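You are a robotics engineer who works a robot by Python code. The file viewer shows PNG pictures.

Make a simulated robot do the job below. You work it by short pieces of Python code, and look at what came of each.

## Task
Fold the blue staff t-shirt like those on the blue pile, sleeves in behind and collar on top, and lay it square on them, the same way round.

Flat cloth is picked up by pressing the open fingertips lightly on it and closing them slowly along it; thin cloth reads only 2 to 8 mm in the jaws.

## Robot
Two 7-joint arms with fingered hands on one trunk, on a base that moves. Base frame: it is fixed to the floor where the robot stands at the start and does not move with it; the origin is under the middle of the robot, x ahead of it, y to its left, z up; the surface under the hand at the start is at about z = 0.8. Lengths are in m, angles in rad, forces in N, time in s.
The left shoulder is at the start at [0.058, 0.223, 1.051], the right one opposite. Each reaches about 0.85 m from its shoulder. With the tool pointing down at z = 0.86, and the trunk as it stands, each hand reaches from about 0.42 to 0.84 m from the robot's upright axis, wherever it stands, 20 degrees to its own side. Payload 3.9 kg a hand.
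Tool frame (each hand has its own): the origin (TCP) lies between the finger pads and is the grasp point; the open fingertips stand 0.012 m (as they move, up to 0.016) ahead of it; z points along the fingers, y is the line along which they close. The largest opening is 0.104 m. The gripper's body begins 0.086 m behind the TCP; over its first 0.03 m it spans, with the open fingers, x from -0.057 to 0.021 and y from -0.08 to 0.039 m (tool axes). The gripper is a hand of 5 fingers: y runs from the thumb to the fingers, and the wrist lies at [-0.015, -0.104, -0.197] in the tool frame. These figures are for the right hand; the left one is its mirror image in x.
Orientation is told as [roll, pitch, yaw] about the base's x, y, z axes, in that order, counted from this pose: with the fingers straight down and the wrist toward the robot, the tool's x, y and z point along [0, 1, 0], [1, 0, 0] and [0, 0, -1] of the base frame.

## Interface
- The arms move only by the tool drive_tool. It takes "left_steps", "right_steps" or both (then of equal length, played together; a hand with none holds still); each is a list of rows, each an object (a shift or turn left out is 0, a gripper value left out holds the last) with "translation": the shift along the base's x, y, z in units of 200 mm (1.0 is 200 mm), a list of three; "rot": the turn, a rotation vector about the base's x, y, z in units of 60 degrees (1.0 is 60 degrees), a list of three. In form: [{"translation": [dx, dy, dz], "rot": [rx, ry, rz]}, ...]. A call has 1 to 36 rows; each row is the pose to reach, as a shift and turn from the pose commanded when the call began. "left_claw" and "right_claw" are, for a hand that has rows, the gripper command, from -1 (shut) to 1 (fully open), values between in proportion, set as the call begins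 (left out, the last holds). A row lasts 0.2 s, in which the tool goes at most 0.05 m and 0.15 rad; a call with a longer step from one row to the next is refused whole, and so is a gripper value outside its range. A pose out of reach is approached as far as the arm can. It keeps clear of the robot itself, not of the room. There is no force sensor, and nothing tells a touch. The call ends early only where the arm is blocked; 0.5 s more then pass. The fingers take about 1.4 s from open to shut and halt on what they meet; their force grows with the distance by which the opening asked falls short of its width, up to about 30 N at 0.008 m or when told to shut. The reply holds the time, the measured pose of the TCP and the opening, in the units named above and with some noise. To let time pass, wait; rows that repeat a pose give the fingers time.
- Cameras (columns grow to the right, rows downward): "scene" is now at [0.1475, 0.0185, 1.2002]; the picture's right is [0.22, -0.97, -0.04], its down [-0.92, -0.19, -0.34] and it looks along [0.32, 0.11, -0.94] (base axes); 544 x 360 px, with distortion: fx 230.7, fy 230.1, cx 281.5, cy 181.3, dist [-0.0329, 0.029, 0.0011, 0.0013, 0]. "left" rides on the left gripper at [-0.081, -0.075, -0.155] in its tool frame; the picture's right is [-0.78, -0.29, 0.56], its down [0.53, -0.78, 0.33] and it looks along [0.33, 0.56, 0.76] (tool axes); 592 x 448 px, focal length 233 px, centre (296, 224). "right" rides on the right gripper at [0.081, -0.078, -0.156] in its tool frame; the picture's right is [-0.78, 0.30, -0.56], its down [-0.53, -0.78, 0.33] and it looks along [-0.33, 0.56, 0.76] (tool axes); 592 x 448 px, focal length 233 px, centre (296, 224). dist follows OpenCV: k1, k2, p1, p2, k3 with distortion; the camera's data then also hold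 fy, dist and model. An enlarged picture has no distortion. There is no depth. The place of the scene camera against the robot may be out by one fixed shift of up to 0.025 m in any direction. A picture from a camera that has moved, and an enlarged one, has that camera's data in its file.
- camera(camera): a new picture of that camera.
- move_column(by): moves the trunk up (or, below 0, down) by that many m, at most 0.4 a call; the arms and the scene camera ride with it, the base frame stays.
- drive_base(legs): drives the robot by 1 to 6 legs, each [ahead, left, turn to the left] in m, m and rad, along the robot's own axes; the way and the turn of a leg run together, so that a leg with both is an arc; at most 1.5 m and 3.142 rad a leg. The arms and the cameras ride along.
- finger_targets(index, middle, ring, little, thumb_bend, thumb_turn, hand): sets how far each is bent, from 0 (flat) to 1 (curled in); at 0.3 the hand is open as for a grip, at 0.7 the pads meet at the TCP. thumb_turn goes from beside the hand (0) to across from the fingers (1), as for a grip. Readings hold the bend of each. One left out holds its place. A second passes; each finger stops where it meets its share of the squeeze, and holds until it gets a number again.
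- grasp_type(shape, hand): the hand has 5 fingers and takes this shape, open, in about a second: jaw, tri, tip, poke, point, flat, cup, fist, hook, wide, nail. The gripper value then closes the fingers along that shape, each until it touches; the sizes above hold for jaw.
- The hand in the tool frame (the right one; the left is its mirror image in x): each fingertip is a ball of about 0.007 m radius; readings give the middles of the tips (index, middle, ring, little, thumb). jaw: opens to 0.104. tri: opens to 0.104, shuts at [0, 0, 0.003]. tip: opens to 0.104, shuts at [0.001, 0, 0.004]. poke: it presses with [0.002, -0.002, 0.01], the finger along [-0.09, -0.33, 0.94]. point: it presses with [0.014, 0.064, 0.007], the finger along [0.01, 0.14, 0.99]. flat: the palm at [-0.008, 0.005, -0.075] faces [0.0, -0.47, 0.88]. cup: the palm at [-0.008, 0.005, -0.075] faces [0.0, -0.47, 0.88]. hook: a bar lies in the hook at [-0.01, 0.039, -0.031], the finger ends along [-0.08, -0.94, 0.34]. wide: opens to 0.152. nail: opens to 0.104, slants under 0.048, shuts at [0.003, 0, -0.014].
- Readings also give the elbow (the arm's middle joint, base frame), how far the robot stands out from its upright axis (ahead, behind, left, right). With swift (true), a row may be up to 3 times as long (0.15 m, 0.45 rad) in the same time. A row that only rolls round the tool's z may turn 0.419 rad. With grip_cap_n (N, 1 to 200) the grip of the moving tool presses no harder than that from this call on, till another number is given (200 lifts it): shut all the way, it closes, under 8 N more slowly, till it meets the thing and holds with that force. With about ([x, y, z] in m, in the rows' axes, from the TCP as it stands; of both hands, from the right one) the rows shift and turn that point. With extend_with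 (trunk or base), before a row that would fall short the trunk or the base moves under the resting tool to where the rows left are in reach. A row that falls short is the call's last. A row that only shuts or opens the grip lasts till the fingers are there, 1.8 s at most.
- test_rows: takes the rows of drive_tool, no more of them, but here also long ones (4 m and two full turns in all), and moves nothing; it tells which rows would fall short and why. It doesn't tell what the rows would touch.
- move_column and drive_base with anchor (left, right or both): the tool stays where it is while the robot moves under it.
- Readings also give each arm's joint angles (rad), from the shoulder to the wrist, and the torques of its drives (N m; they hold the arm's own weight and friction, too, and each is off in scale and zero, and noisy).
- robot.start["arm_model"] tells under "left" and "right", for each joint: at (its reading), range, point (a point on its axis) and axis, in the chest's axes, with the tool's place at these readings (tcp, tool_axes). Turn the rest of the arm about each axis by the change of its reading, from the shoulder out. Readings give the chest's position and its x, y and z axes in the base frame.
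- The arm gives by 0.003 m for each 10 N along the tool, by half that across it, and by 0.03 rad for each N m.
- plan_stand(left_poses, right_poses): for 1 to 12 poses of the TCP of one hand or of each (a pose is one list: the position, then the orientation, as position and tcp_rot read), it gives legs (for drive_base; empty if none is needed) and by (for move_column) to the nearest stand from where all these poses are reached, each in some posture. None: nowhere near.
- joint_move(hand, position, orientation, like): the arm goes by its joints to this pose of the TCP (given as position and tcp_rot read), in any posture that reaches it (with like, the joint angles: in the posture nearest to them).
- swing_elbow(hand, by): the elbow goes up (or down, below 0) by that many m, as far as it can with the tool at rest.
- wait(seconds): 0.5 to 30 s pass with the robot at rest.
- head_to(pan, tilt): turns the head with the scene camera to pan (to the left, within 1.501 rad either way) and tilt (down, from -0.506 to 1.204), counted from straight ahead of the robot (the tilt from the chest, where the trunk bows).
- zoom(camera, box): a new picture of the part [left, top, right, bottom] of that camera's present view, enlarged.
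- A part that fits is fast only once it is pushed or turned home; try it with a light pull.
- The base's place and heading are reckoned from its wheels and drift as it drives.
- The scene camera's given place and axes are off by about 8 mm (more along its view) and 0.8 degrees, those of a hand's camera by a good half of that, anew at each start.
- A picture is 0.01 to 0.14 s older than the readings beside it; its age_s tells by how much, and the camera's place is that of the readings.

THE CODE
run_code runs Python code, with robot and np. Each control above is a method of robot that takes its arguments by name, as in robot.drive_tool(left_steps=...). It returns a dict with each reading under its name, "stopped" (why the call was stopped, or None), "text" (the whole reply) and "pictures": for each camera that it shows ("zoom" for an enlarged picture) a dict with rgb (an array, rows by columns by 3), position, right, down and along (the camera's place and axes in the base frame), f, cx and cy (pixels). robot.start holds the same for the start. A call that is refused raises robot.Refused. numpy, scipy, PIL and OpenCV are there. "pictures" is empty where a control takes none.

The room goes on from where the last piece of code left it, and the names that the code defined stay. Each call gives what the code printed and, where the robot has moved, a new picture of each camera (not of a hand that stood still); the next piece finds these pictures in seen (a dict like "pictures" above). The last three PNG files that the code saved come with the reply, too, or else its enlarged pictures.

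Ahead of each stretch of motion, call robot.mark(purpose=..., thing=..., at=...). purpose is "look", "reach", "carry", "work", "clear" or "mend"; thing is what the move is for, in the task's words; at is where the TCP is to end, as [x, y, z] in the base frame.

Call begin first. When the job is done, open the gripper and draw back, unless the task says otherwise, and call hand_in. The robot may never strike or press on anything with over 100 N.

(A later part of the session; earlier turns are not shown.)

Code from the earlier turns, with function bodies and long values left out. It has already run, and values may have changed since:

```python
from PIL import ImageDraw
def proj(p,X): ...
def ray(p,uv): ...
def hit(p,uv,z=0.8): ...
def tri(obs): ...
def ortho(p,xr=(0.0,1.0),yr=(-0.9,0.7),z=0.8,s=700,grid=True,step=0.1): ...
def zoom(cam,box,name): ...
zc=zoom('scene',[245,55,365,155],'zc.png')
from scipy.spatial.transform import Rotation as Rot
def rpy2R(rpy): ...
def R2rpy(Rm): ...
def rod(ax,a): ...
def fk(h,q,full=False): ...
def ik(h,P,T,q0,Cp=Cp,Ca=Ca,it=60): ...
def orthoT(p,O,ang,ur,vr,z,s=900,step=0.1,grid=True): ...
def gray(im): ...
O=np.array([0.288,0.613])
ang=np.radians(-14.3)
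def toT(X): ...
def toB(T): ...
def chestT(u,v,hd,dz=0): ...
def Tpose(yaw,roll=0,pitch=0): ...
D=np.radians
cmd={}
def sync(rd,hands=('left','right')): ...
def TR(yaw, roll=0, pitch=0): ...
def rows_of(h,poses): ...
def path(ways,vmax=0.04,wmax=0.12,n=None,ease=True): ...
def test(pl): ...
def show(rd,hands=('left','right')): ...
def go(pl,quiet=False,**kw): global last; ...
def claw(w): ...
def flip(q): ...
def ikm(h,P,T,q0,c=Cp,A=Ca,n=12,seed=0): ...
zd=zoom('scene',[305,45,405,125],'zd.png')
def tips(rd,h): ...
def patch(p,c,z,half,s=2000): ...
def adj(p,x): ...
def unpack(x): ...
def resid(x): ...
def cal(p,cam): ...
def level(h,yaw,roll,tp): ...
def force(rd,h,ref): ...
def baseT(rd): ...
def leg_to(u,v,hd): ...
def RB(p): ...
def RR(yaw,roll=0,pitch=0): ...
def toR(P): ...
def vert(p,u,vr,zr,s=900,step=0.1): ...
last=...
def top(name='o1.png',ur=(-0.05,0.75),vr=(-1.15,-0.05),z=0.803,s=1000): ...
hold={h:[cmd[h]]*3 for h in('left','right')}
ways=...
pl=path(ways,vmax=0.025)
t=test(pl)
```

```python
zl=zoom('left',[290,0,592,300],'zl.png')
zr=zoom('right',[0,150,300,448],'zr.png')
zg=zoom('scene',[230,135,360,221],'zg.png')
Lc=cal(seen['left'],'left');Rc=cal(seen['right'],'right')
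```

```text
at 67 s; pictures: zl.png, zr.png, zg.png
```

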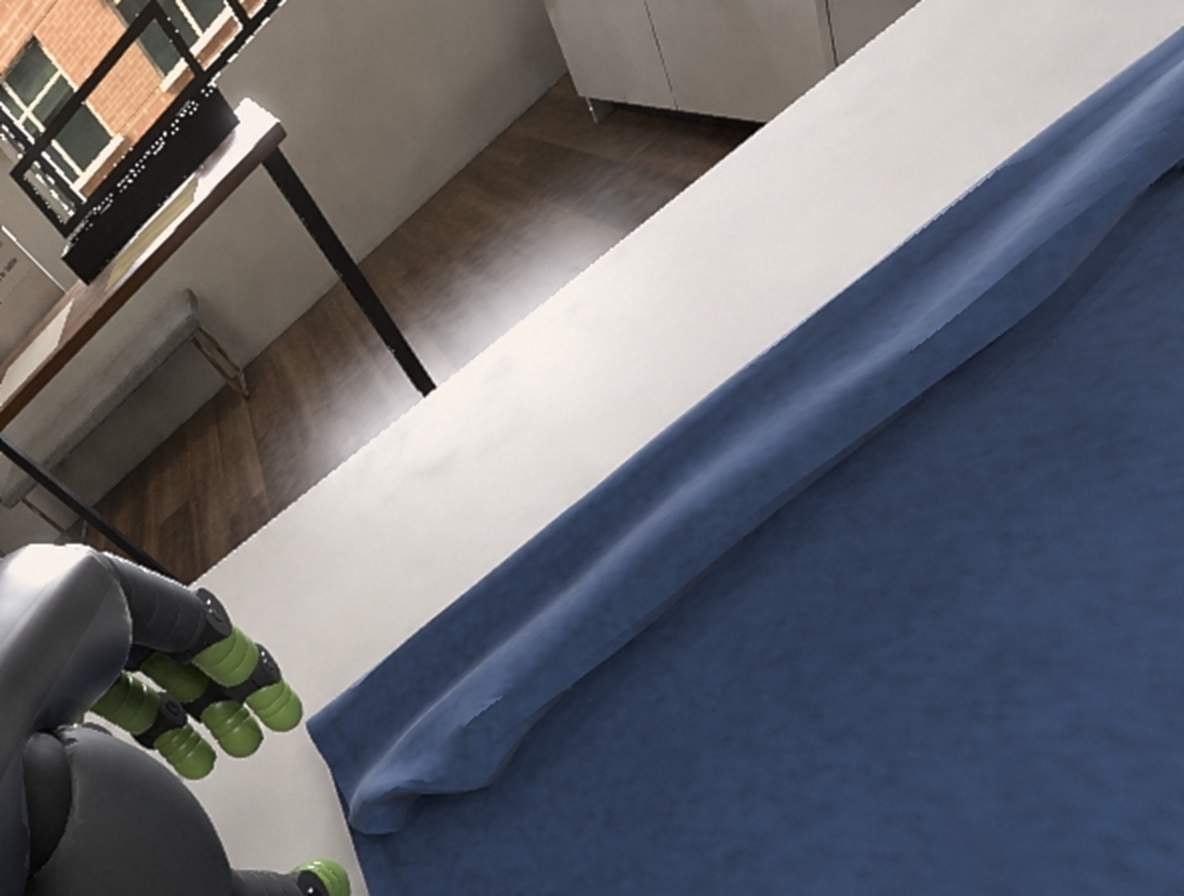

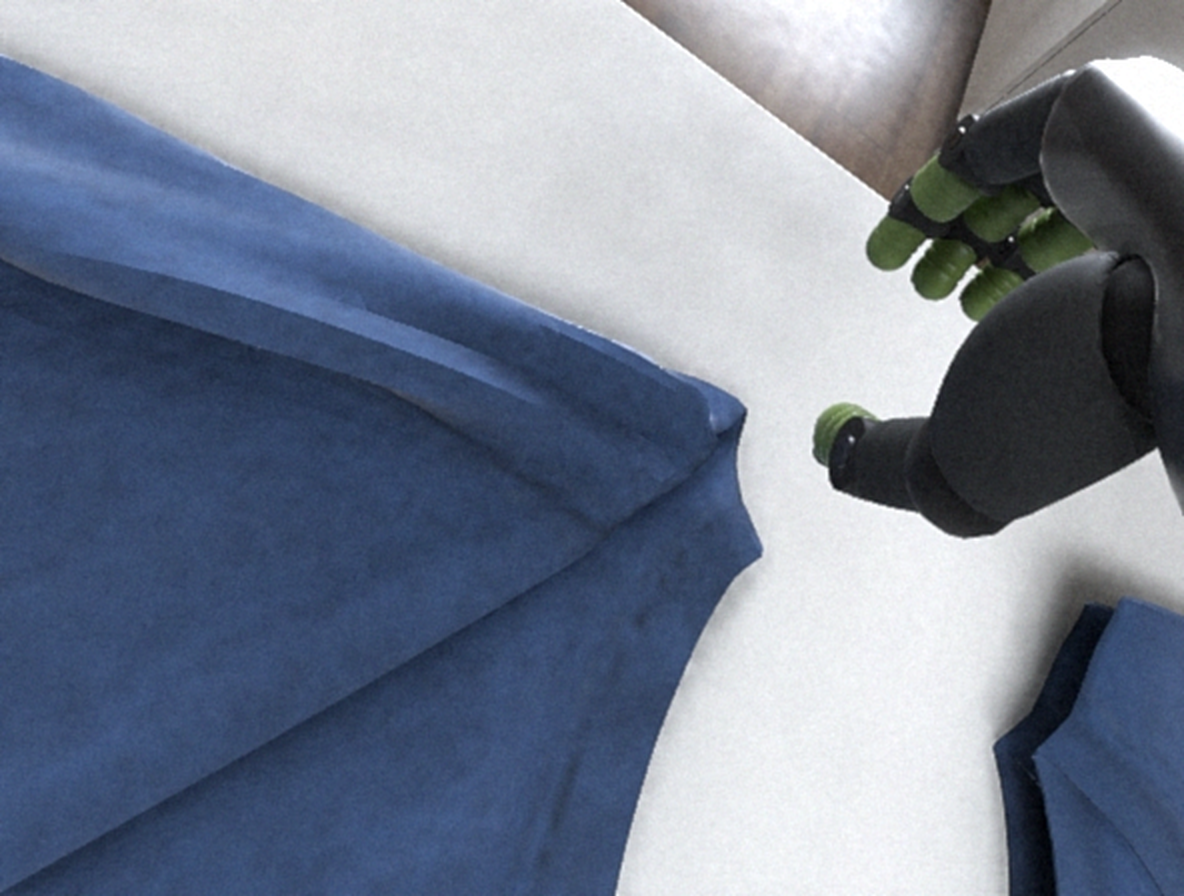

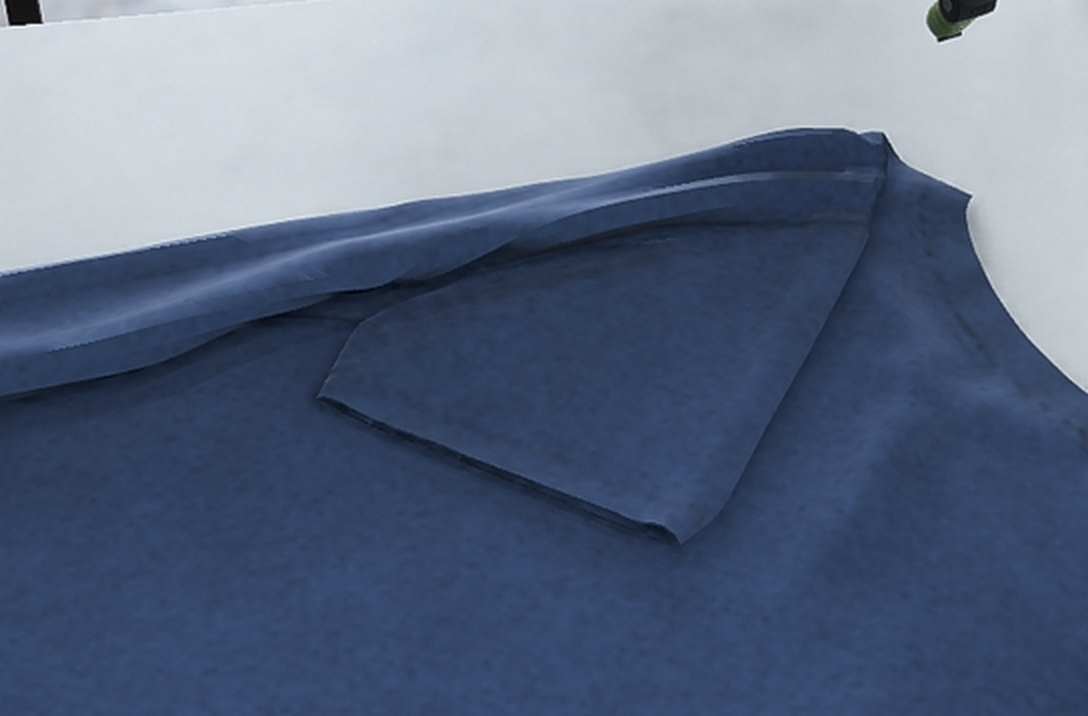

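```python
def seqtest(h,ways,**k):
    pl=path({h:ways},**k);print(h,len(pl[h]),test(pl).split('\n')[0]);return pl
seqtest('right',[(toB([0.435,-0.66,0.86]),TR(-35)),(toB([0.435,-0.66,0.815]),TR(-35)),(toB([0.38,-0.68,0.83]),TR(-30,0,-15)),(toB([0.25,-0.74,0.90]),TR(0)),(toB([0.08,-0.783,0.86]),TR(15)),(toB([0.08,-0.783,0.81]),TR(15))])
seqtest('left',[(toB([0.15,-0.275,0.86]),TR(-10)),(toB([0.15,-0.275,0.81]),TR(-10))])
c=toT(last['chest position']);A=Rot.from_euler('z',-ang).as_matrix()@np.array(last['chest axes']).T
print(c)
for du in (0,-0.04,-0.08):
  for yaw in (0,15,30,45):
    s=ikm('right',[0.08,-0.783,0.81],Tpose(D(yaw)),last['right_joint angles'],c+[du,0,0],A,n=10)
    print(du,yaw,[(round(a,2),b.round(2).tolist(),e.round(2).tolist()) for a,b,e in s[:1]])
```

```text
right 29 right hand would fall short: row 23, 24, 25, 26, 27, 28, 29 (row 23: joint 4 at its end (1 is at the shoulder); short by 0.008 m and 0.0 rad; the last pose is in reach with the trunk moved by 0.05 m; with extend_with the robot looks for a place from which the rows are in reach)
left 11 every row is in reach
[-0.19105057 -0.55777144  1.1796    ]
0 0 []
0 15 []
0 30 [(np.float64(0.01), [0.22, 1.42, -1.01, 2.5, 0.25, -0.78, 0.93], [-0.13, -1.1, 1.12])]
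0 45 [(np.float64(0.08), [0.3, 1.46, -1.04, 2.44, 0.56, -0.59, 0.5], [-0.13, -1.1, 1.13])]
-0.04 0 [(np.float64(0.02), [0.3, 1.16, -1.0, 2.49, 0.15, -1.3, 1.32], [-0.14, -1.07, 1.04])]
-0.04 15 [(np.float64(0.05), [0.28, 1.27, -0.97, 2.46, 0.26, -1.04, 1.09], [-0.15, -1.09, 1.07])]
-0.04 30 [(np.float64(0.11), [0.35, 1.34, -1.0, 2.41, 0.44, -0.8, 0.79], [-0.15, -1.1, 1.1])]
-0.04 45 [(np.float64(0.18), [0.36, 1.37, -0.97, 2.34, 0.77, -0.65, 0.33], [-0.15, -1.1, 1.1])]
-0.08 0 [(np.float64(0.13), [0.47, 1.13, -1.07, 2.39, 0.26, -1.27, 1.29], [-0.16, -1.07, 1.04])]
-0.08 15 [(np.float64(0.16), [0.44, 1.21, -1.01, 2.36, 0.38, -1.03, 1.01], [-0.17, -1.08, 1.06])]
-0.08 30 [(np.float64(0.21), [0.22, 1.2, -0.73, 2.3, 0.63, -0.88, 0.55], [-0.19, -1.08, 1.05])]
-0.08 45 [(np.float64(0.29), [0.45, 1.28, -0.95, 2.23, 0.91, -0.72, 0.19], [-0.18, -1.09, 1.08])]
at 67 s; pictures: scene
```

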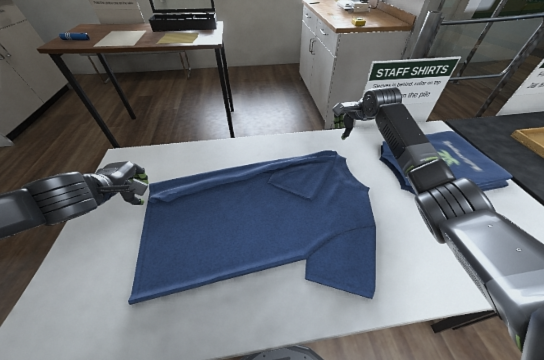

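```python
robot.mark(purpose="reach", thing="blue staff t-shirt, far sleeve (smooth the pleat)", at=toB([0.432,-0.66,0.816]).tolist())
Rs=TR(-35,0,0)
pl=path({'right':[(toB([0.47,-0.72,0.885]),TR(-22,0,-3)),(toB([0.432,-0.66,0.838]),Rs)]},vmax=0.035)
go(pl,right_claw=claw(0.056))
last=robot.finger_targets(index=0.66,middle=0.66,ring=0.66,little=0.66,hand='right')
print(last['right_bend'],last['right_fingertips']);print(np.array([toT(x) for x in tips(last,'right')]).round(4))
Rc=cal(robot.camera(camera='right')['pictures']['right'],'right')
def mark_tips(im,rd,h,ur,vr,s):
    d=ImageDraw.Draw(im)
    for X in tips(rd,h):
        T=toT(X);a=(vr[1]-T[1])*s;b=(ur[1]-T[0])*s;rr=0.007*s;d.ellipse([a-rr,b-rr,a+rr,b+rr],outline=(255,0,0))
    return im
mark_tips(orthoT(Rc,O,ang,(0.3,0.6),(-0.85,-0.5),0.808,2800,0.05),last,'right',(0.3,0.6),(-0.85,-0.5),2800).save('o1.png')
zr=zoom('right',[130,170,400,380],'zr.png')
```

```text
t 69.5 stopped None base [-0.0189, 0.1125, -0.245]
right T [ 0.4312 -0.6594  0.8379] cmdT [ 0.432 -0.66   0.838] w 0.0544 q [0.833, 0.033, -0.646, 1.244, -0.119, -1.628, 1.127] tq [16.2, -2.01, 3.33, 6.06, -0.49, 0.27, -0.07]
[0.66, 0.66, 0.66, 0.66, 0.55, 1.0] [[0.0053, 0.0128, 0.0043], [-0.0116, 0.0114, 0.0042], [-0.0274, 0.0123, -0.0001], [-0.0418, 0.0146, -0.0119], [-0.0003, -0.0359, 0.0034]]
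[[ 0.4448 -0.6624  0.8337]
 [ 0.4339 -0.6755  0.8338]
 [ 0.4256 -0.6889  0.8382]
 [ 0.4193 -0.702   0.85  ]
 [ 0.4016 -0.6391  0.8345]]
at 70 s; pictures: scene, right, o1.png, zr.png
```

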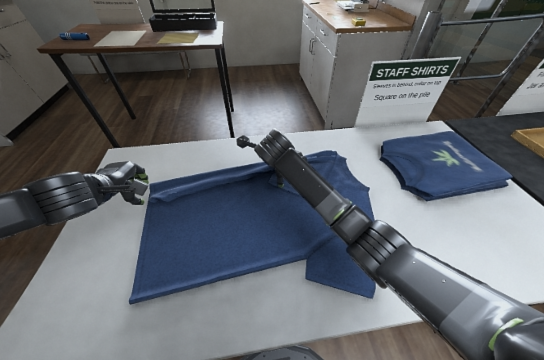

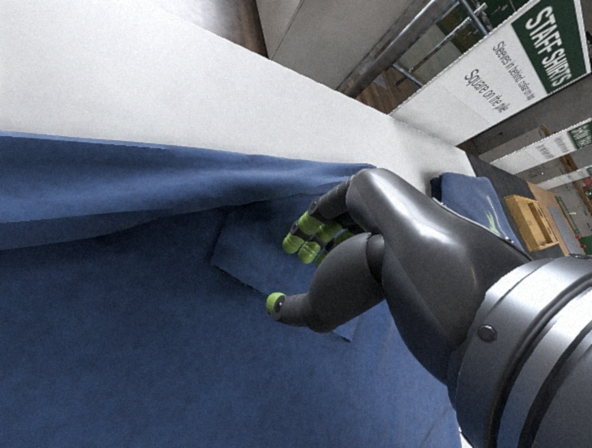

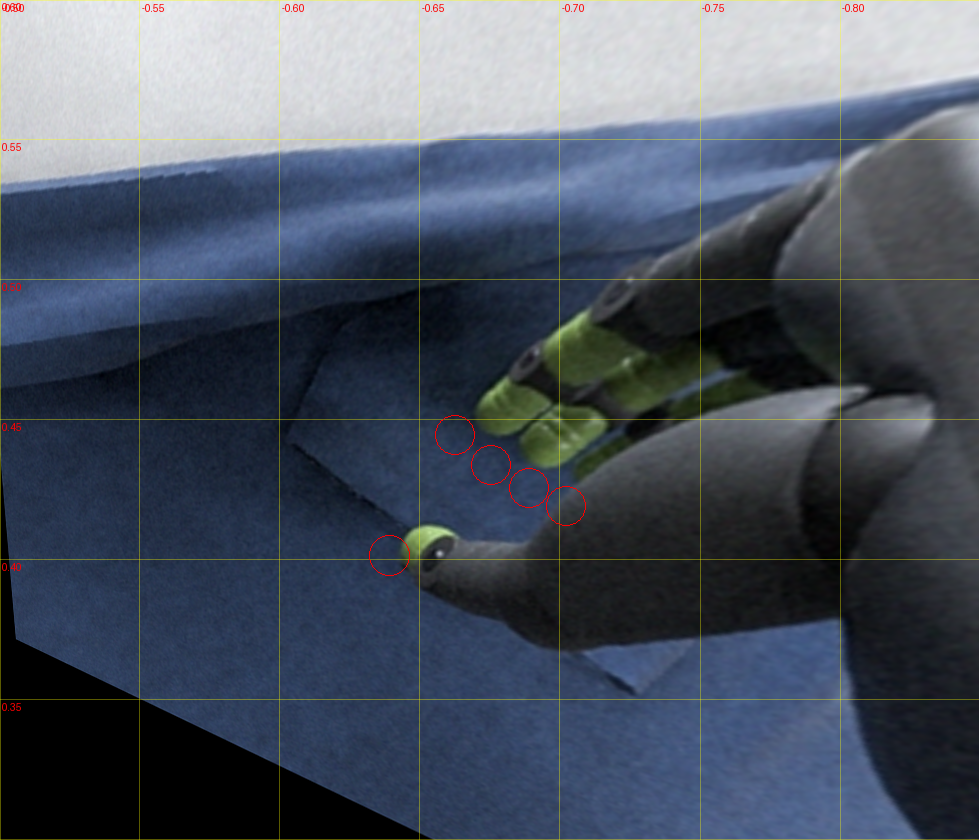

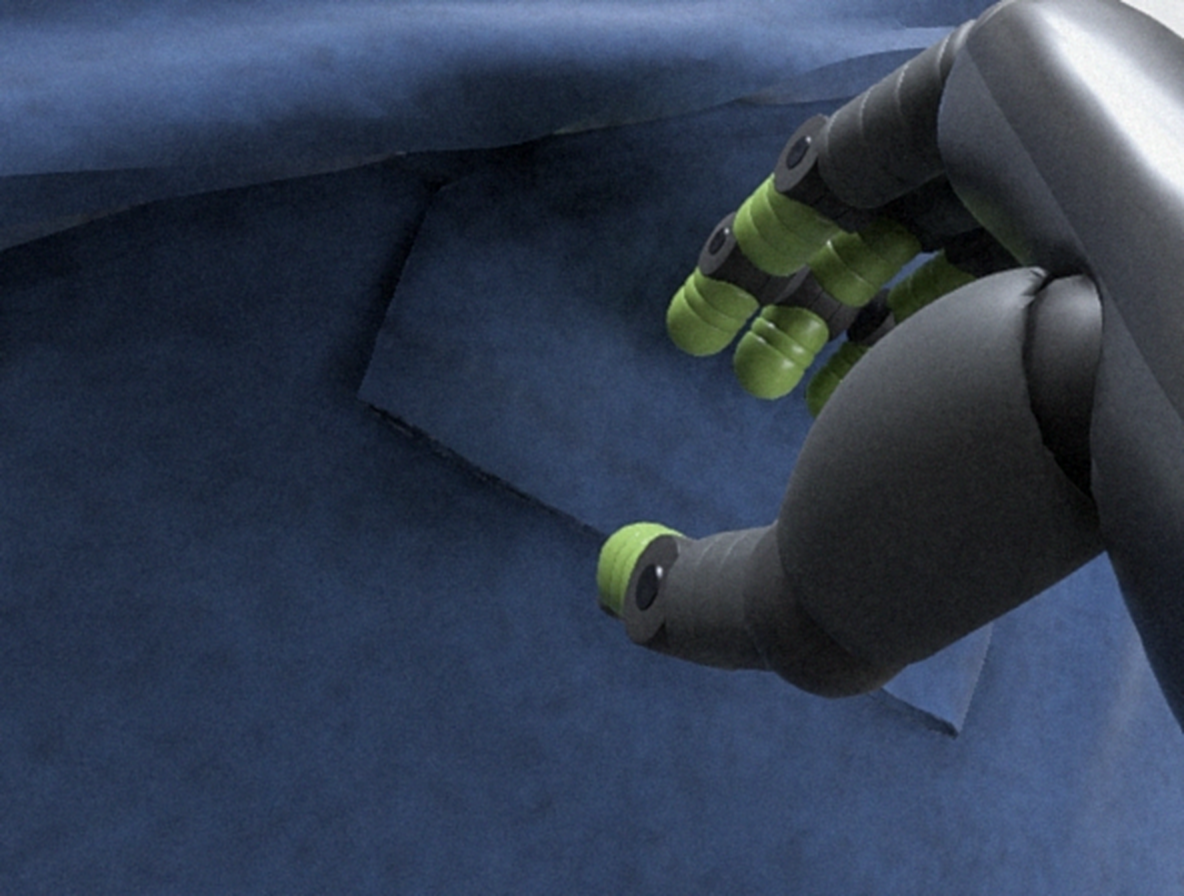

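```python
robot.mark(purpose="work", thing="blue staff t-shirt, far sleeve (smooth the pleat)", at=toB([0.385,-0.675,0.828]).tolist())
ref=last
rd=go(path({'right':[(toB([0.432,-0.66,0.8152]),Rs)]},vmax=0.01))
print(force(rd,'right',ref),(tips(rd,'right')[:,2]-0.007).round(4))
last=robot.finger_targets(thumb_bend=0.8,hand='right')
print(last['right_bend'],last['right_fingertips'],force(last,'right',ref))
zr=zoom('right',[130,170,400,380],'zr.png')
```

```text
t 71.7 stopped None base [-0.0189, 0.1125, -0.245]
right T [ 0.4315 -0.6602  0.8157] cmdT [ 0.432  -0.66    0.8152] w 0.0333 q [0.819, 0.04, -0.675, 1.203, -0.11, -1.573, 1.162] tq [15.45, -1.93, 3.25, 5.86, -0.39, 0.18, -0.1]
(array([ 0.58, -0.08,  0.11,  0.32, -0.09,  0.05,  0.01]), array([-0.35, -0.62,  0.18, -0.41,  0.14,  0.  , -0.04])) [0.8053 0.8045 0.8091 0.8207 0.8052]
[0.62, 0.66, 0.66, 0.66, 0.75, 1.0] [[0.0058, 0.017, 0.0051], [-0.0111, 0.0129, 0.0041], [-0.0267, 0.0124, -0.0003], [-0.0418, 0.0146, -0.0119], [0.005, 0.0028, -0.0009]] (array([ 0.58, -0.08,  0.11,  0.32, -0.09,  0.05,  0.01]), array([-0.75,  0.51, -0.04, -0.52,  0.03,  0.  ,  0.02]))
at 73 s; pictures: scene, right, zr.png
```

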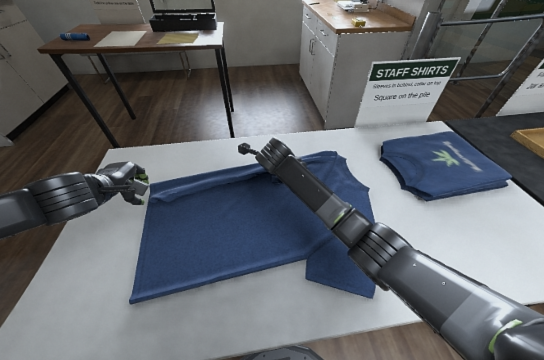

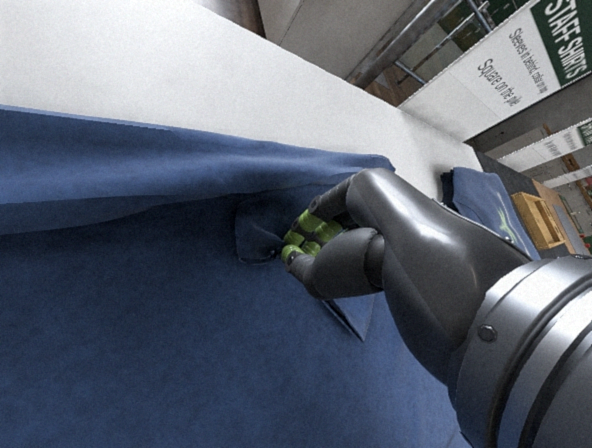

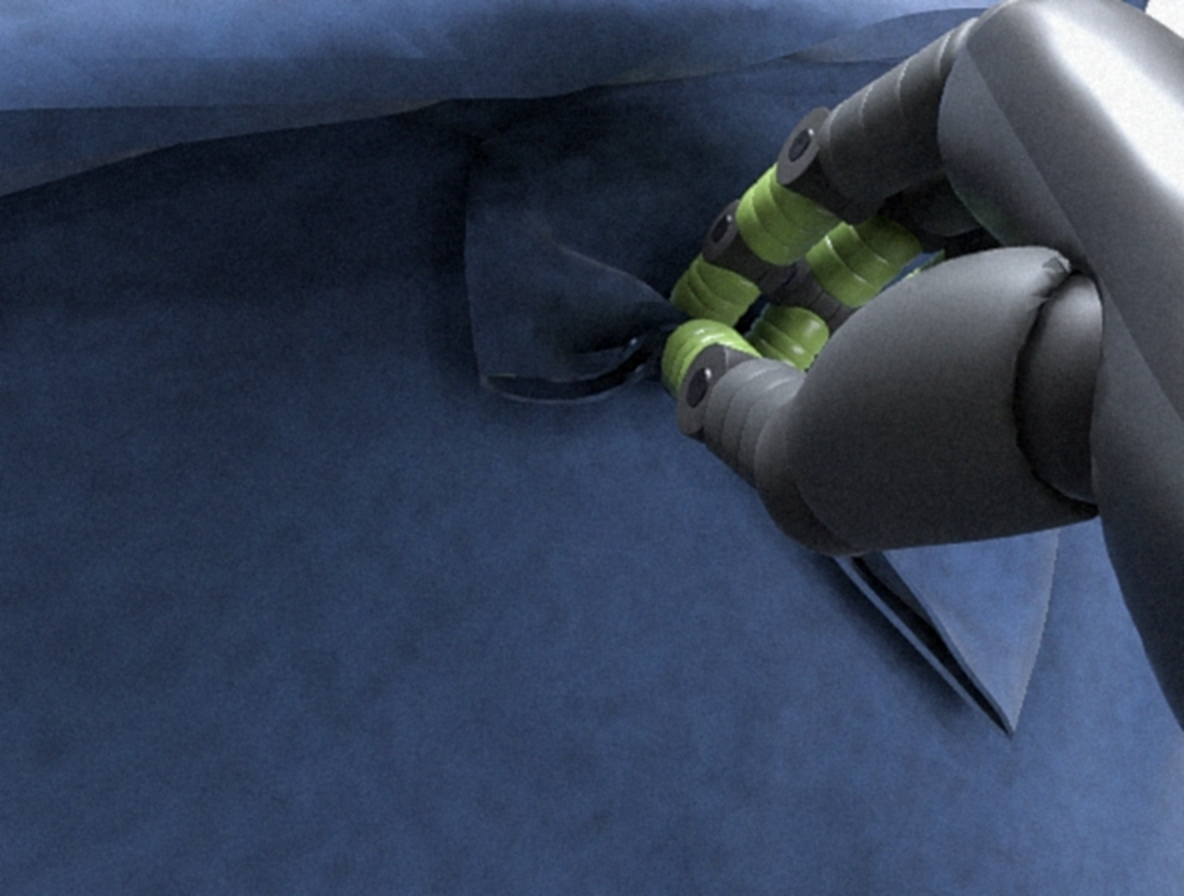

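```python
pl=path({'right':[(toB([0.422,-0.663,0.826]),Rs),(toB([0.383,-0.677,0.826]),TR(-28,0,-8))]},vmax=0.012)
go(pl)
S6=top()
zr=zoom('right',[0,80,400,380],'zr.png')
```

```text
t 74.3 stopped None base [-0.0189, 0.1125, -0.245]
right T [ 0.3819 -0.6768  0.8264] cmdT [ 0.383 -0.677  0.826] w 0.0003 q [0.649, 0.188, -0.738, 1.59, -0.178, -1.616, 1.122] tq [12.59, 0.15, 4.13, 6.22, -0.55, 0.08, -0.07]
at 74 s; pictures: scene, right, o1.png, zr.png
```

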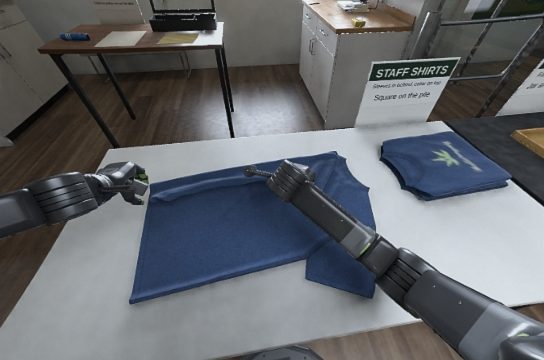

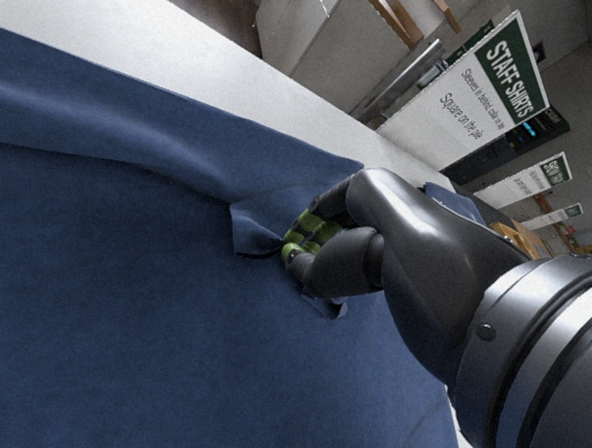

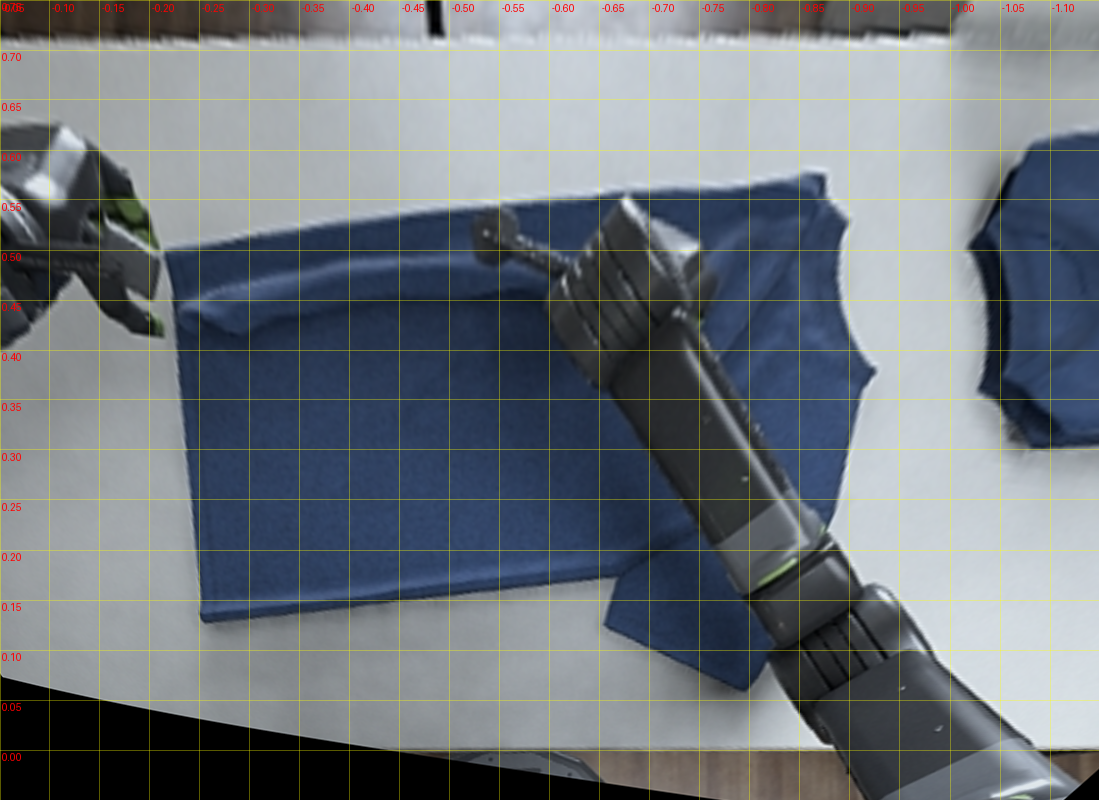

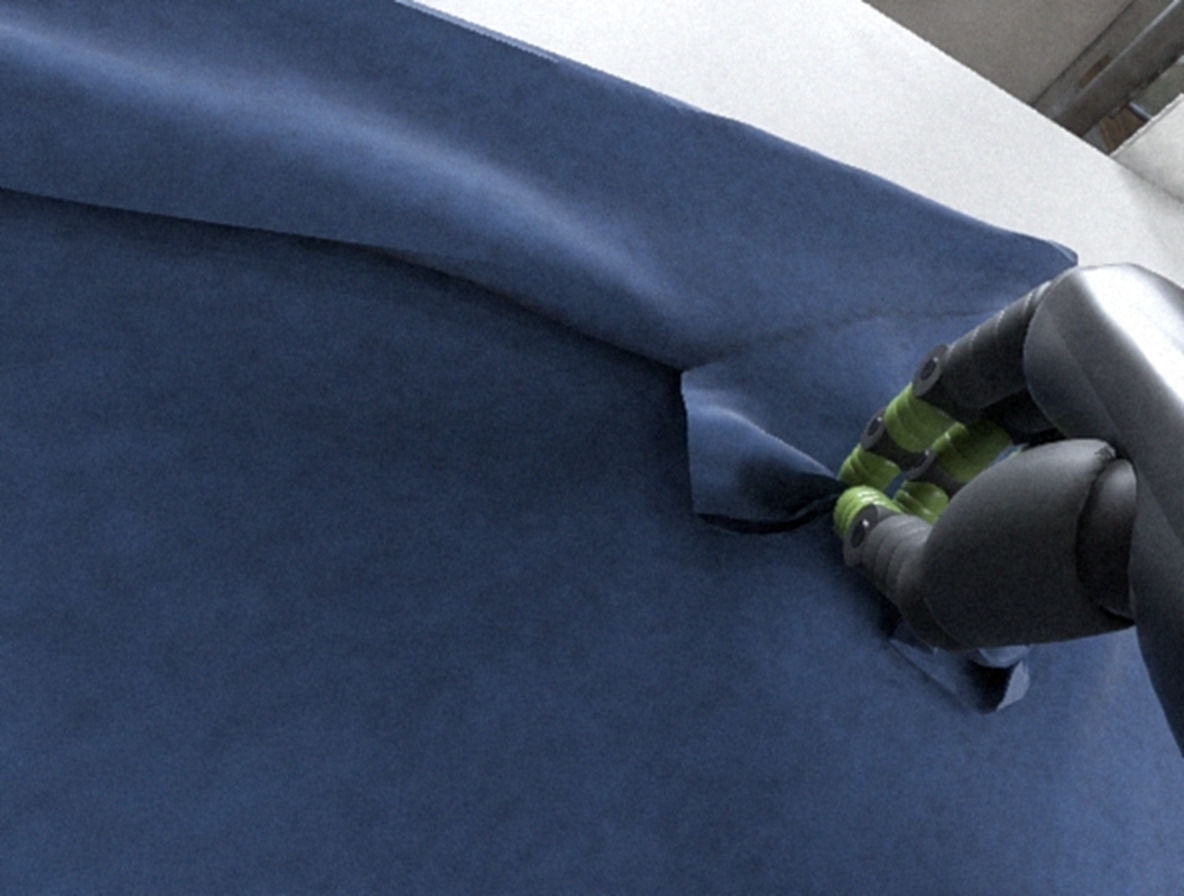

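```python
robot.mark(purpose="clear", thing="blue staff t-shirt, far sleeve", at=toB([0.35,-0.69,0.89]).tolist())
go({'right':[cmd['right']]*2},right_claw=claw(0.056),quiet=True)
go(path({'right':[(toB([0.378,-0.679,0.845]),TR(-27,0,-8)),(toB([0.33,-0.71,0.895]),TR(-15,0,-4))]},vmax=0.03),quiet=True)
robot.mark(purpose="reach", thing="blue staff t-shirt, near hem corner and near sleeve", at=toB([0.08,-0.783,0.81]).tolist())
last=robot.drive_base(legs=[leg_to(-0.245,-0.555,0)]);sync(last);print(baseT(last))
S6=top()
```

```text
(np.float64(-0.2419105044265991), np.float64(-0.5525727172491132), np.float64(-0.19583221680982676))
at 78 s; pictures: scene, right, left, o1.png
```

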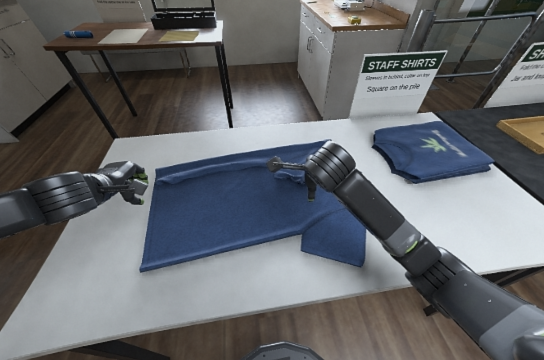

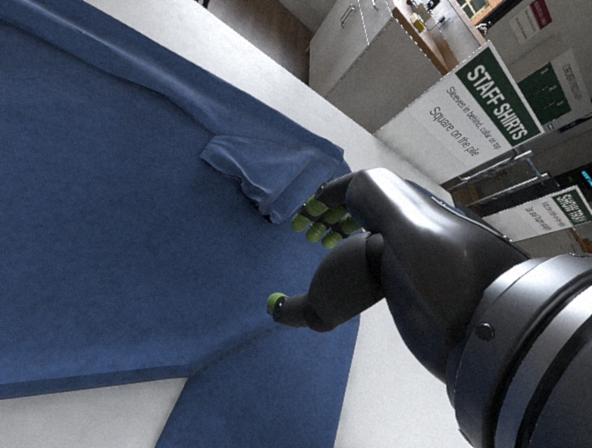

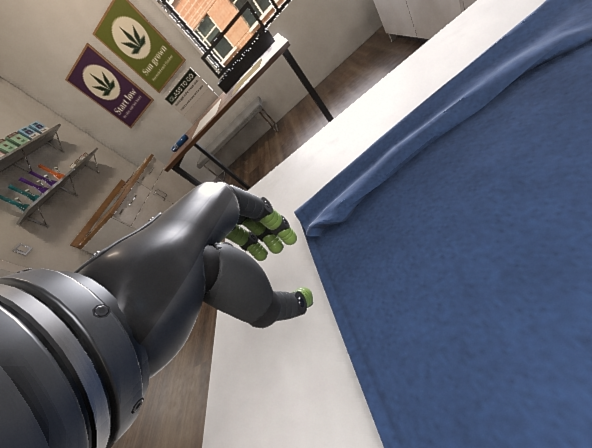

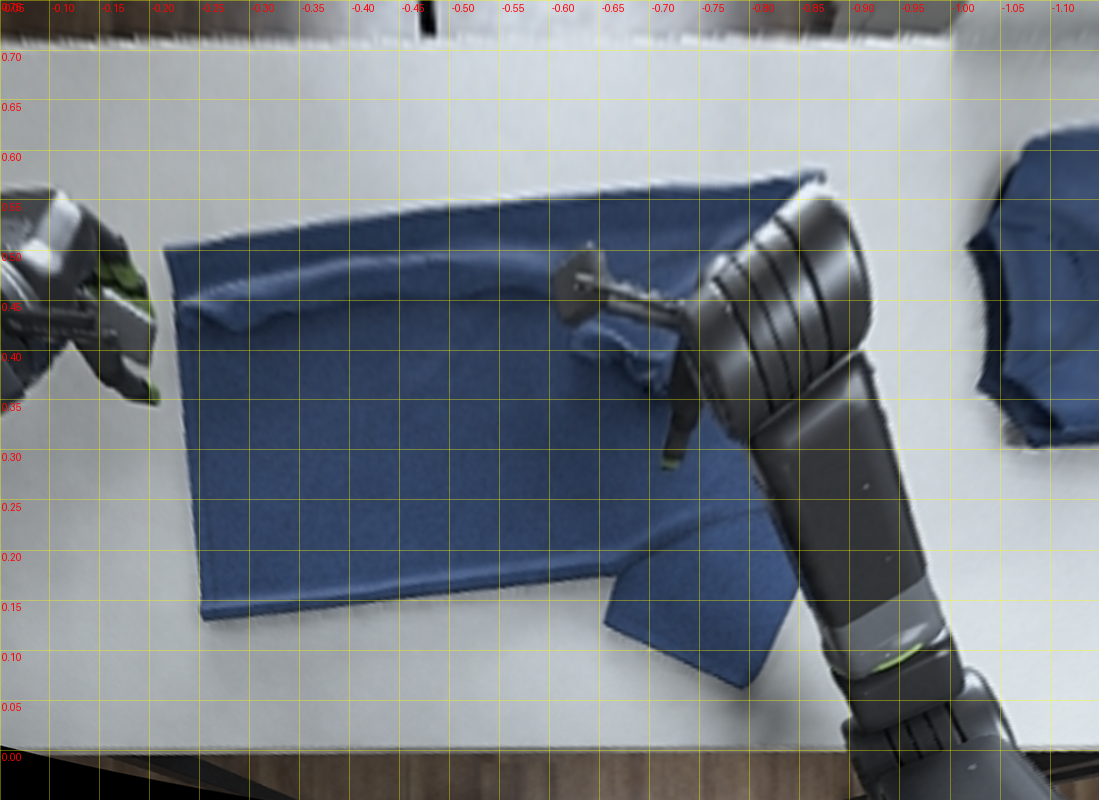

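```python
zr=zoom('right',[180,110,360,246],'zr.png')
Rc=cal(seen['right'],'right')
orthoT(Rc,O,ang,(0.25,0.62),(-0.95,-0.5),0.808,2200,0.05).save('o1.png')
```

```text
at 78 s; pictures: zr.png, o1.png
```

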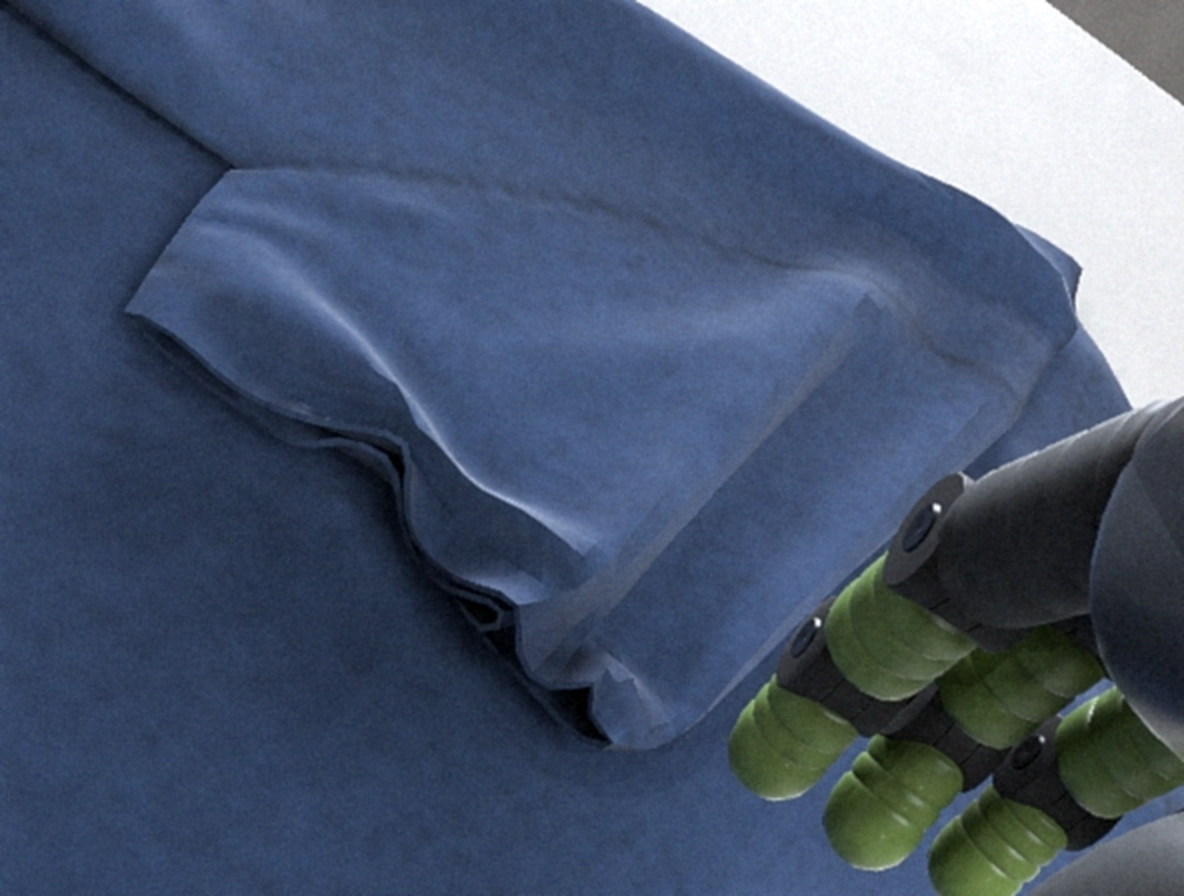

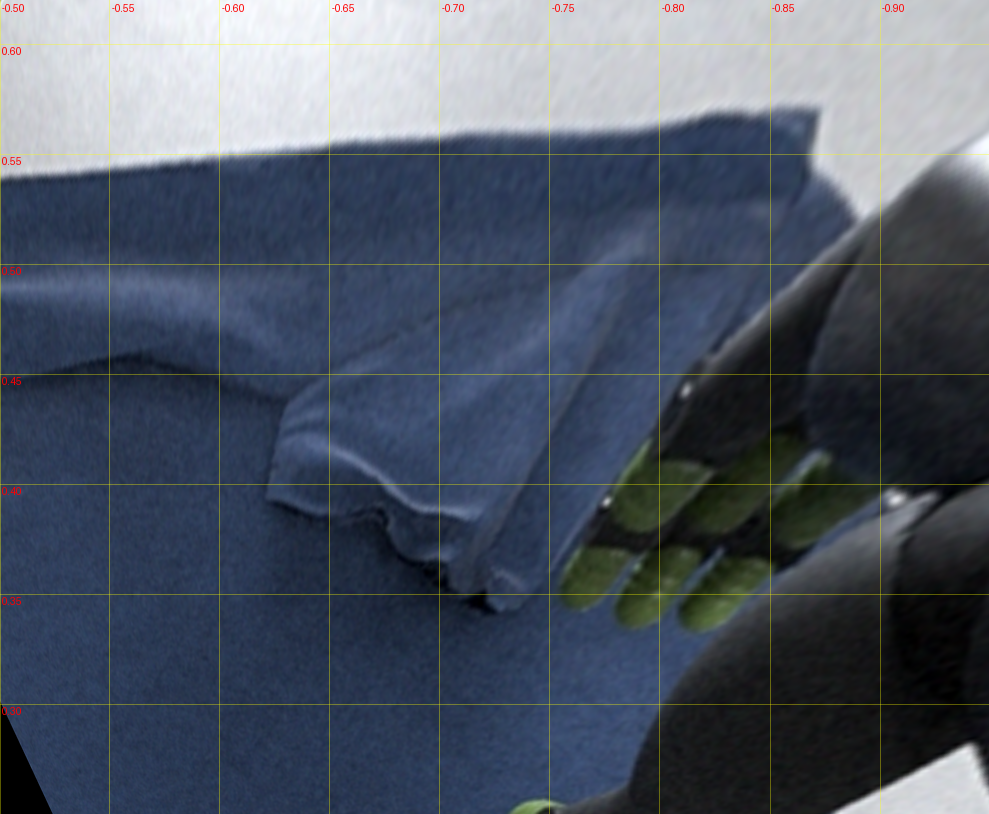

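```python
zp=zoom('scene',[365,110,505,203],'zp.png');zpc=cal(zp,'scene')
orthoT(zpc,O,ang,(0.22,0.66),(-1.45,-0.95),0.832,2000,0.05).save('o1.png')
zdc=cal(zd,'scene');zcc=cal(zc,'scene')
print('fold near corner',[toT(hit(zdc,(860/2,480/2),z)).round(3) for z in(0.825,0.835)],'far',[toT(hit(zdc,(345/2,135/2),z)).round(3) for z in(0.825,0.835)])
print('collar',[[toT(hit(zcc,(u/2,v/2),z)).round(3).tolist() for u,v in[(268,316),(503,525),(250,190),(714,572)]] for z in(0.825,0.835)])
```

```text
fold near corner [array([ 0.33 , -1.401,  0.825]), array([ 0.323, -1.383,  0.835])] far [array([ 0.596, -1.377,  0.825]), array([ 0.582, -1.36 ,  0.835])]
collar [[[0.492, -1.022, 0.825], [0.349, -1.035, 0.825], [0.571, -1.062, 0.825], [0.293, -1.093, 0.825]], [[0.48, -1.013, 0.835], [0.34, -1.027, 0.835], [0.557, -1.053, 0.835], [0.286, -1.083, 0.835]]]
at 78 s; pictures: zp.png, o1.png
```

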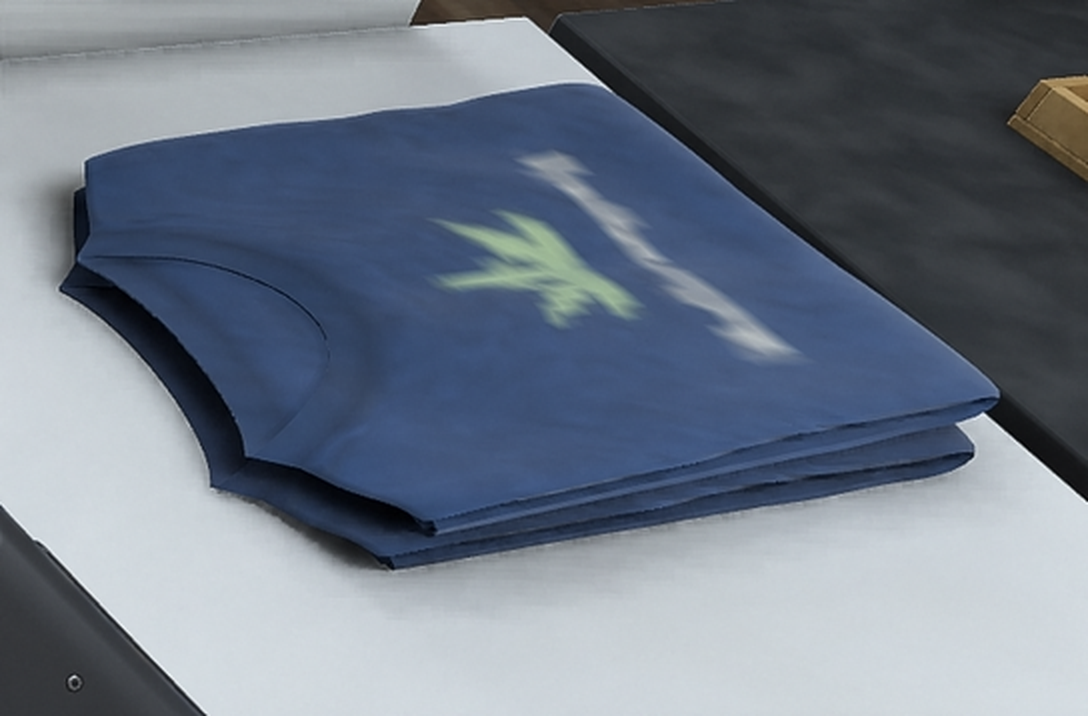

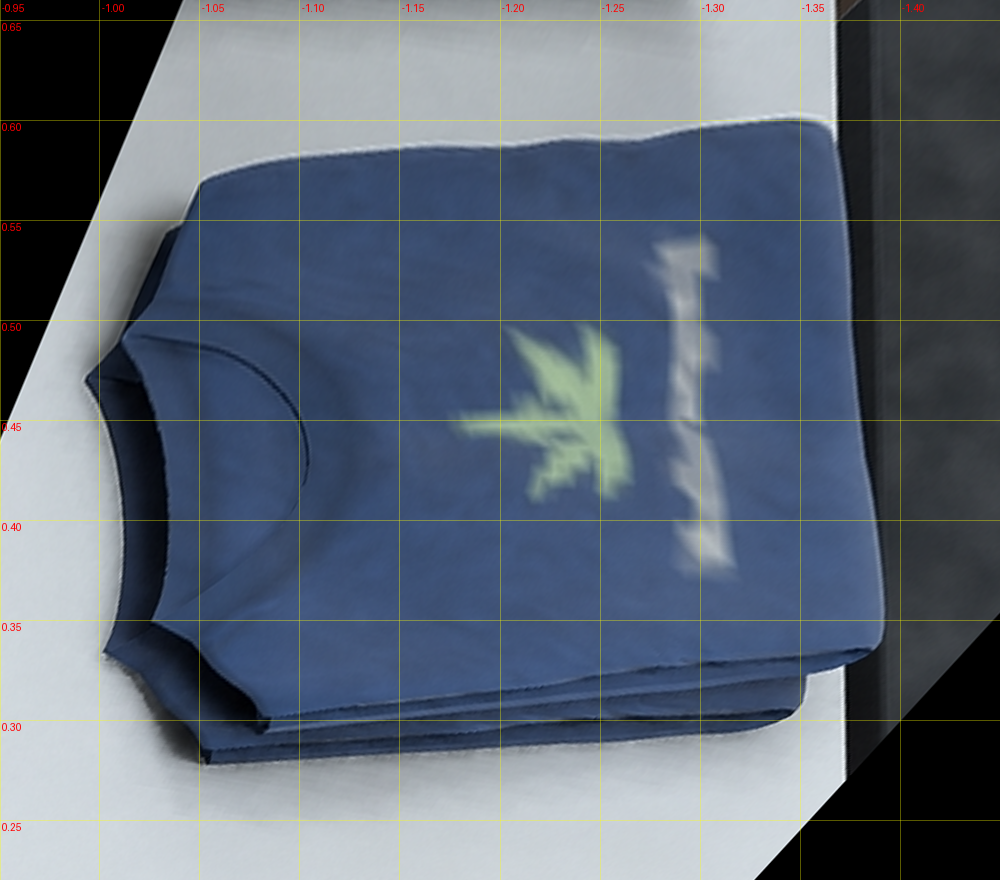

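```python
RL2=TR(-5,0,-1.0);RR2=TR(10,0,-1.0)
PL2=np.array([0.156,-0.271,0.835]);PR2=np.array([0.090,-0.776,0.835])
ways={'left':[(toB([0.19,-0.27,0.875]),TR(-4,0,-5)),(toB(PL2),RL2)],'right':[(toB([0.125,-0.765,0.875]),TR(5,0,-2)),(toB(PR2),RR2)]}
pl=path(ways,vmax=0.035)
t=test(pl);print(t)
if 'short' not in t:
    go(pl,left_claw=claw(0.052),right_claw=claw(0.052))
    print(last['right_bend'],last['right_fingertips'],last['left_fingertips'])
    def handtop(h,c,name,z=0.803,half=0.09,s=4500):
        p=cal(robot.camera(camera=h)['pictures'][h],h);ur=(c[0]-half,c[0]+half);vr=(c[1]-half,c[1]+half)
        im=mark_tips(orthoT(p,O,ang,ur,vr,z,s,0.02),last,h,ur,vr,s);im.save(name);return p
    handtop('left',PL2,'o1.png');handtop('right',PR2,'o2.png')
```

```text
every row is in reach
left fingertips at the last pose, as now bent (base frame): [[0.396, 0.296, 0.832], [0.402, 0.312, 0.832], [0.408, 0.328, 0.836], [0.414, 0.342, 0.848], [0.346, 0.321, 0.831]]
right fingertips at the last pose, as now bent (base frame): [[0.219, -0.158, 0.831], [0.218, -0.175, 0.831], [0.218, -0.191, 0.835], [0.217, -0.206, 0.847], [0.148, -0.159, 0.831]]
t 80.9 stopped None base [-0.0827, 0.1372, -0.253]
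left T [ 0.1569 -0.2718  0.8349] cmdT [ 0.156 -0.271  0.835] w 0.0506 q [1.443, 1.271, -1.946, 2.204, 0.497, -0.878, 1.307] tq [9.13, 0.72, 5.49, 0.76, -0.43, 0.16, -0.03]
right T [ 0.09   -0.7767  0.8338] cmdT [ 0.09  -0.776  0.835] w 0.0515 q [-0.03, 0.888, -0.363, 2.428, 0.389, -1.311, 0.691] tq [5.04, 7.45, 4.52, 5.25, -0.39, 0.52, -0.08]
[0.5, 0.5, 0.5, 0.5, 0.5, 1.0] [[0.0061, 0.0331, 0.0041], [-0.011, 0.0329, 0.004], [-0.0272, 0.0343, 0.0009], [-0.042, 0.0362, -0.0115], [0.0002, -0.0339, 0.0033]] [[-0.0064, 0.0333, 0.0038], [0.0111, 0.033, 0.0035], [0.0275, 0.0327, 0.0002], [0.0434, 0.0345, -0.012], [0.0009, -0.0337, 0.0032]]
at 81 s; pictures: scene, right, left, o1.png, o2.png
```

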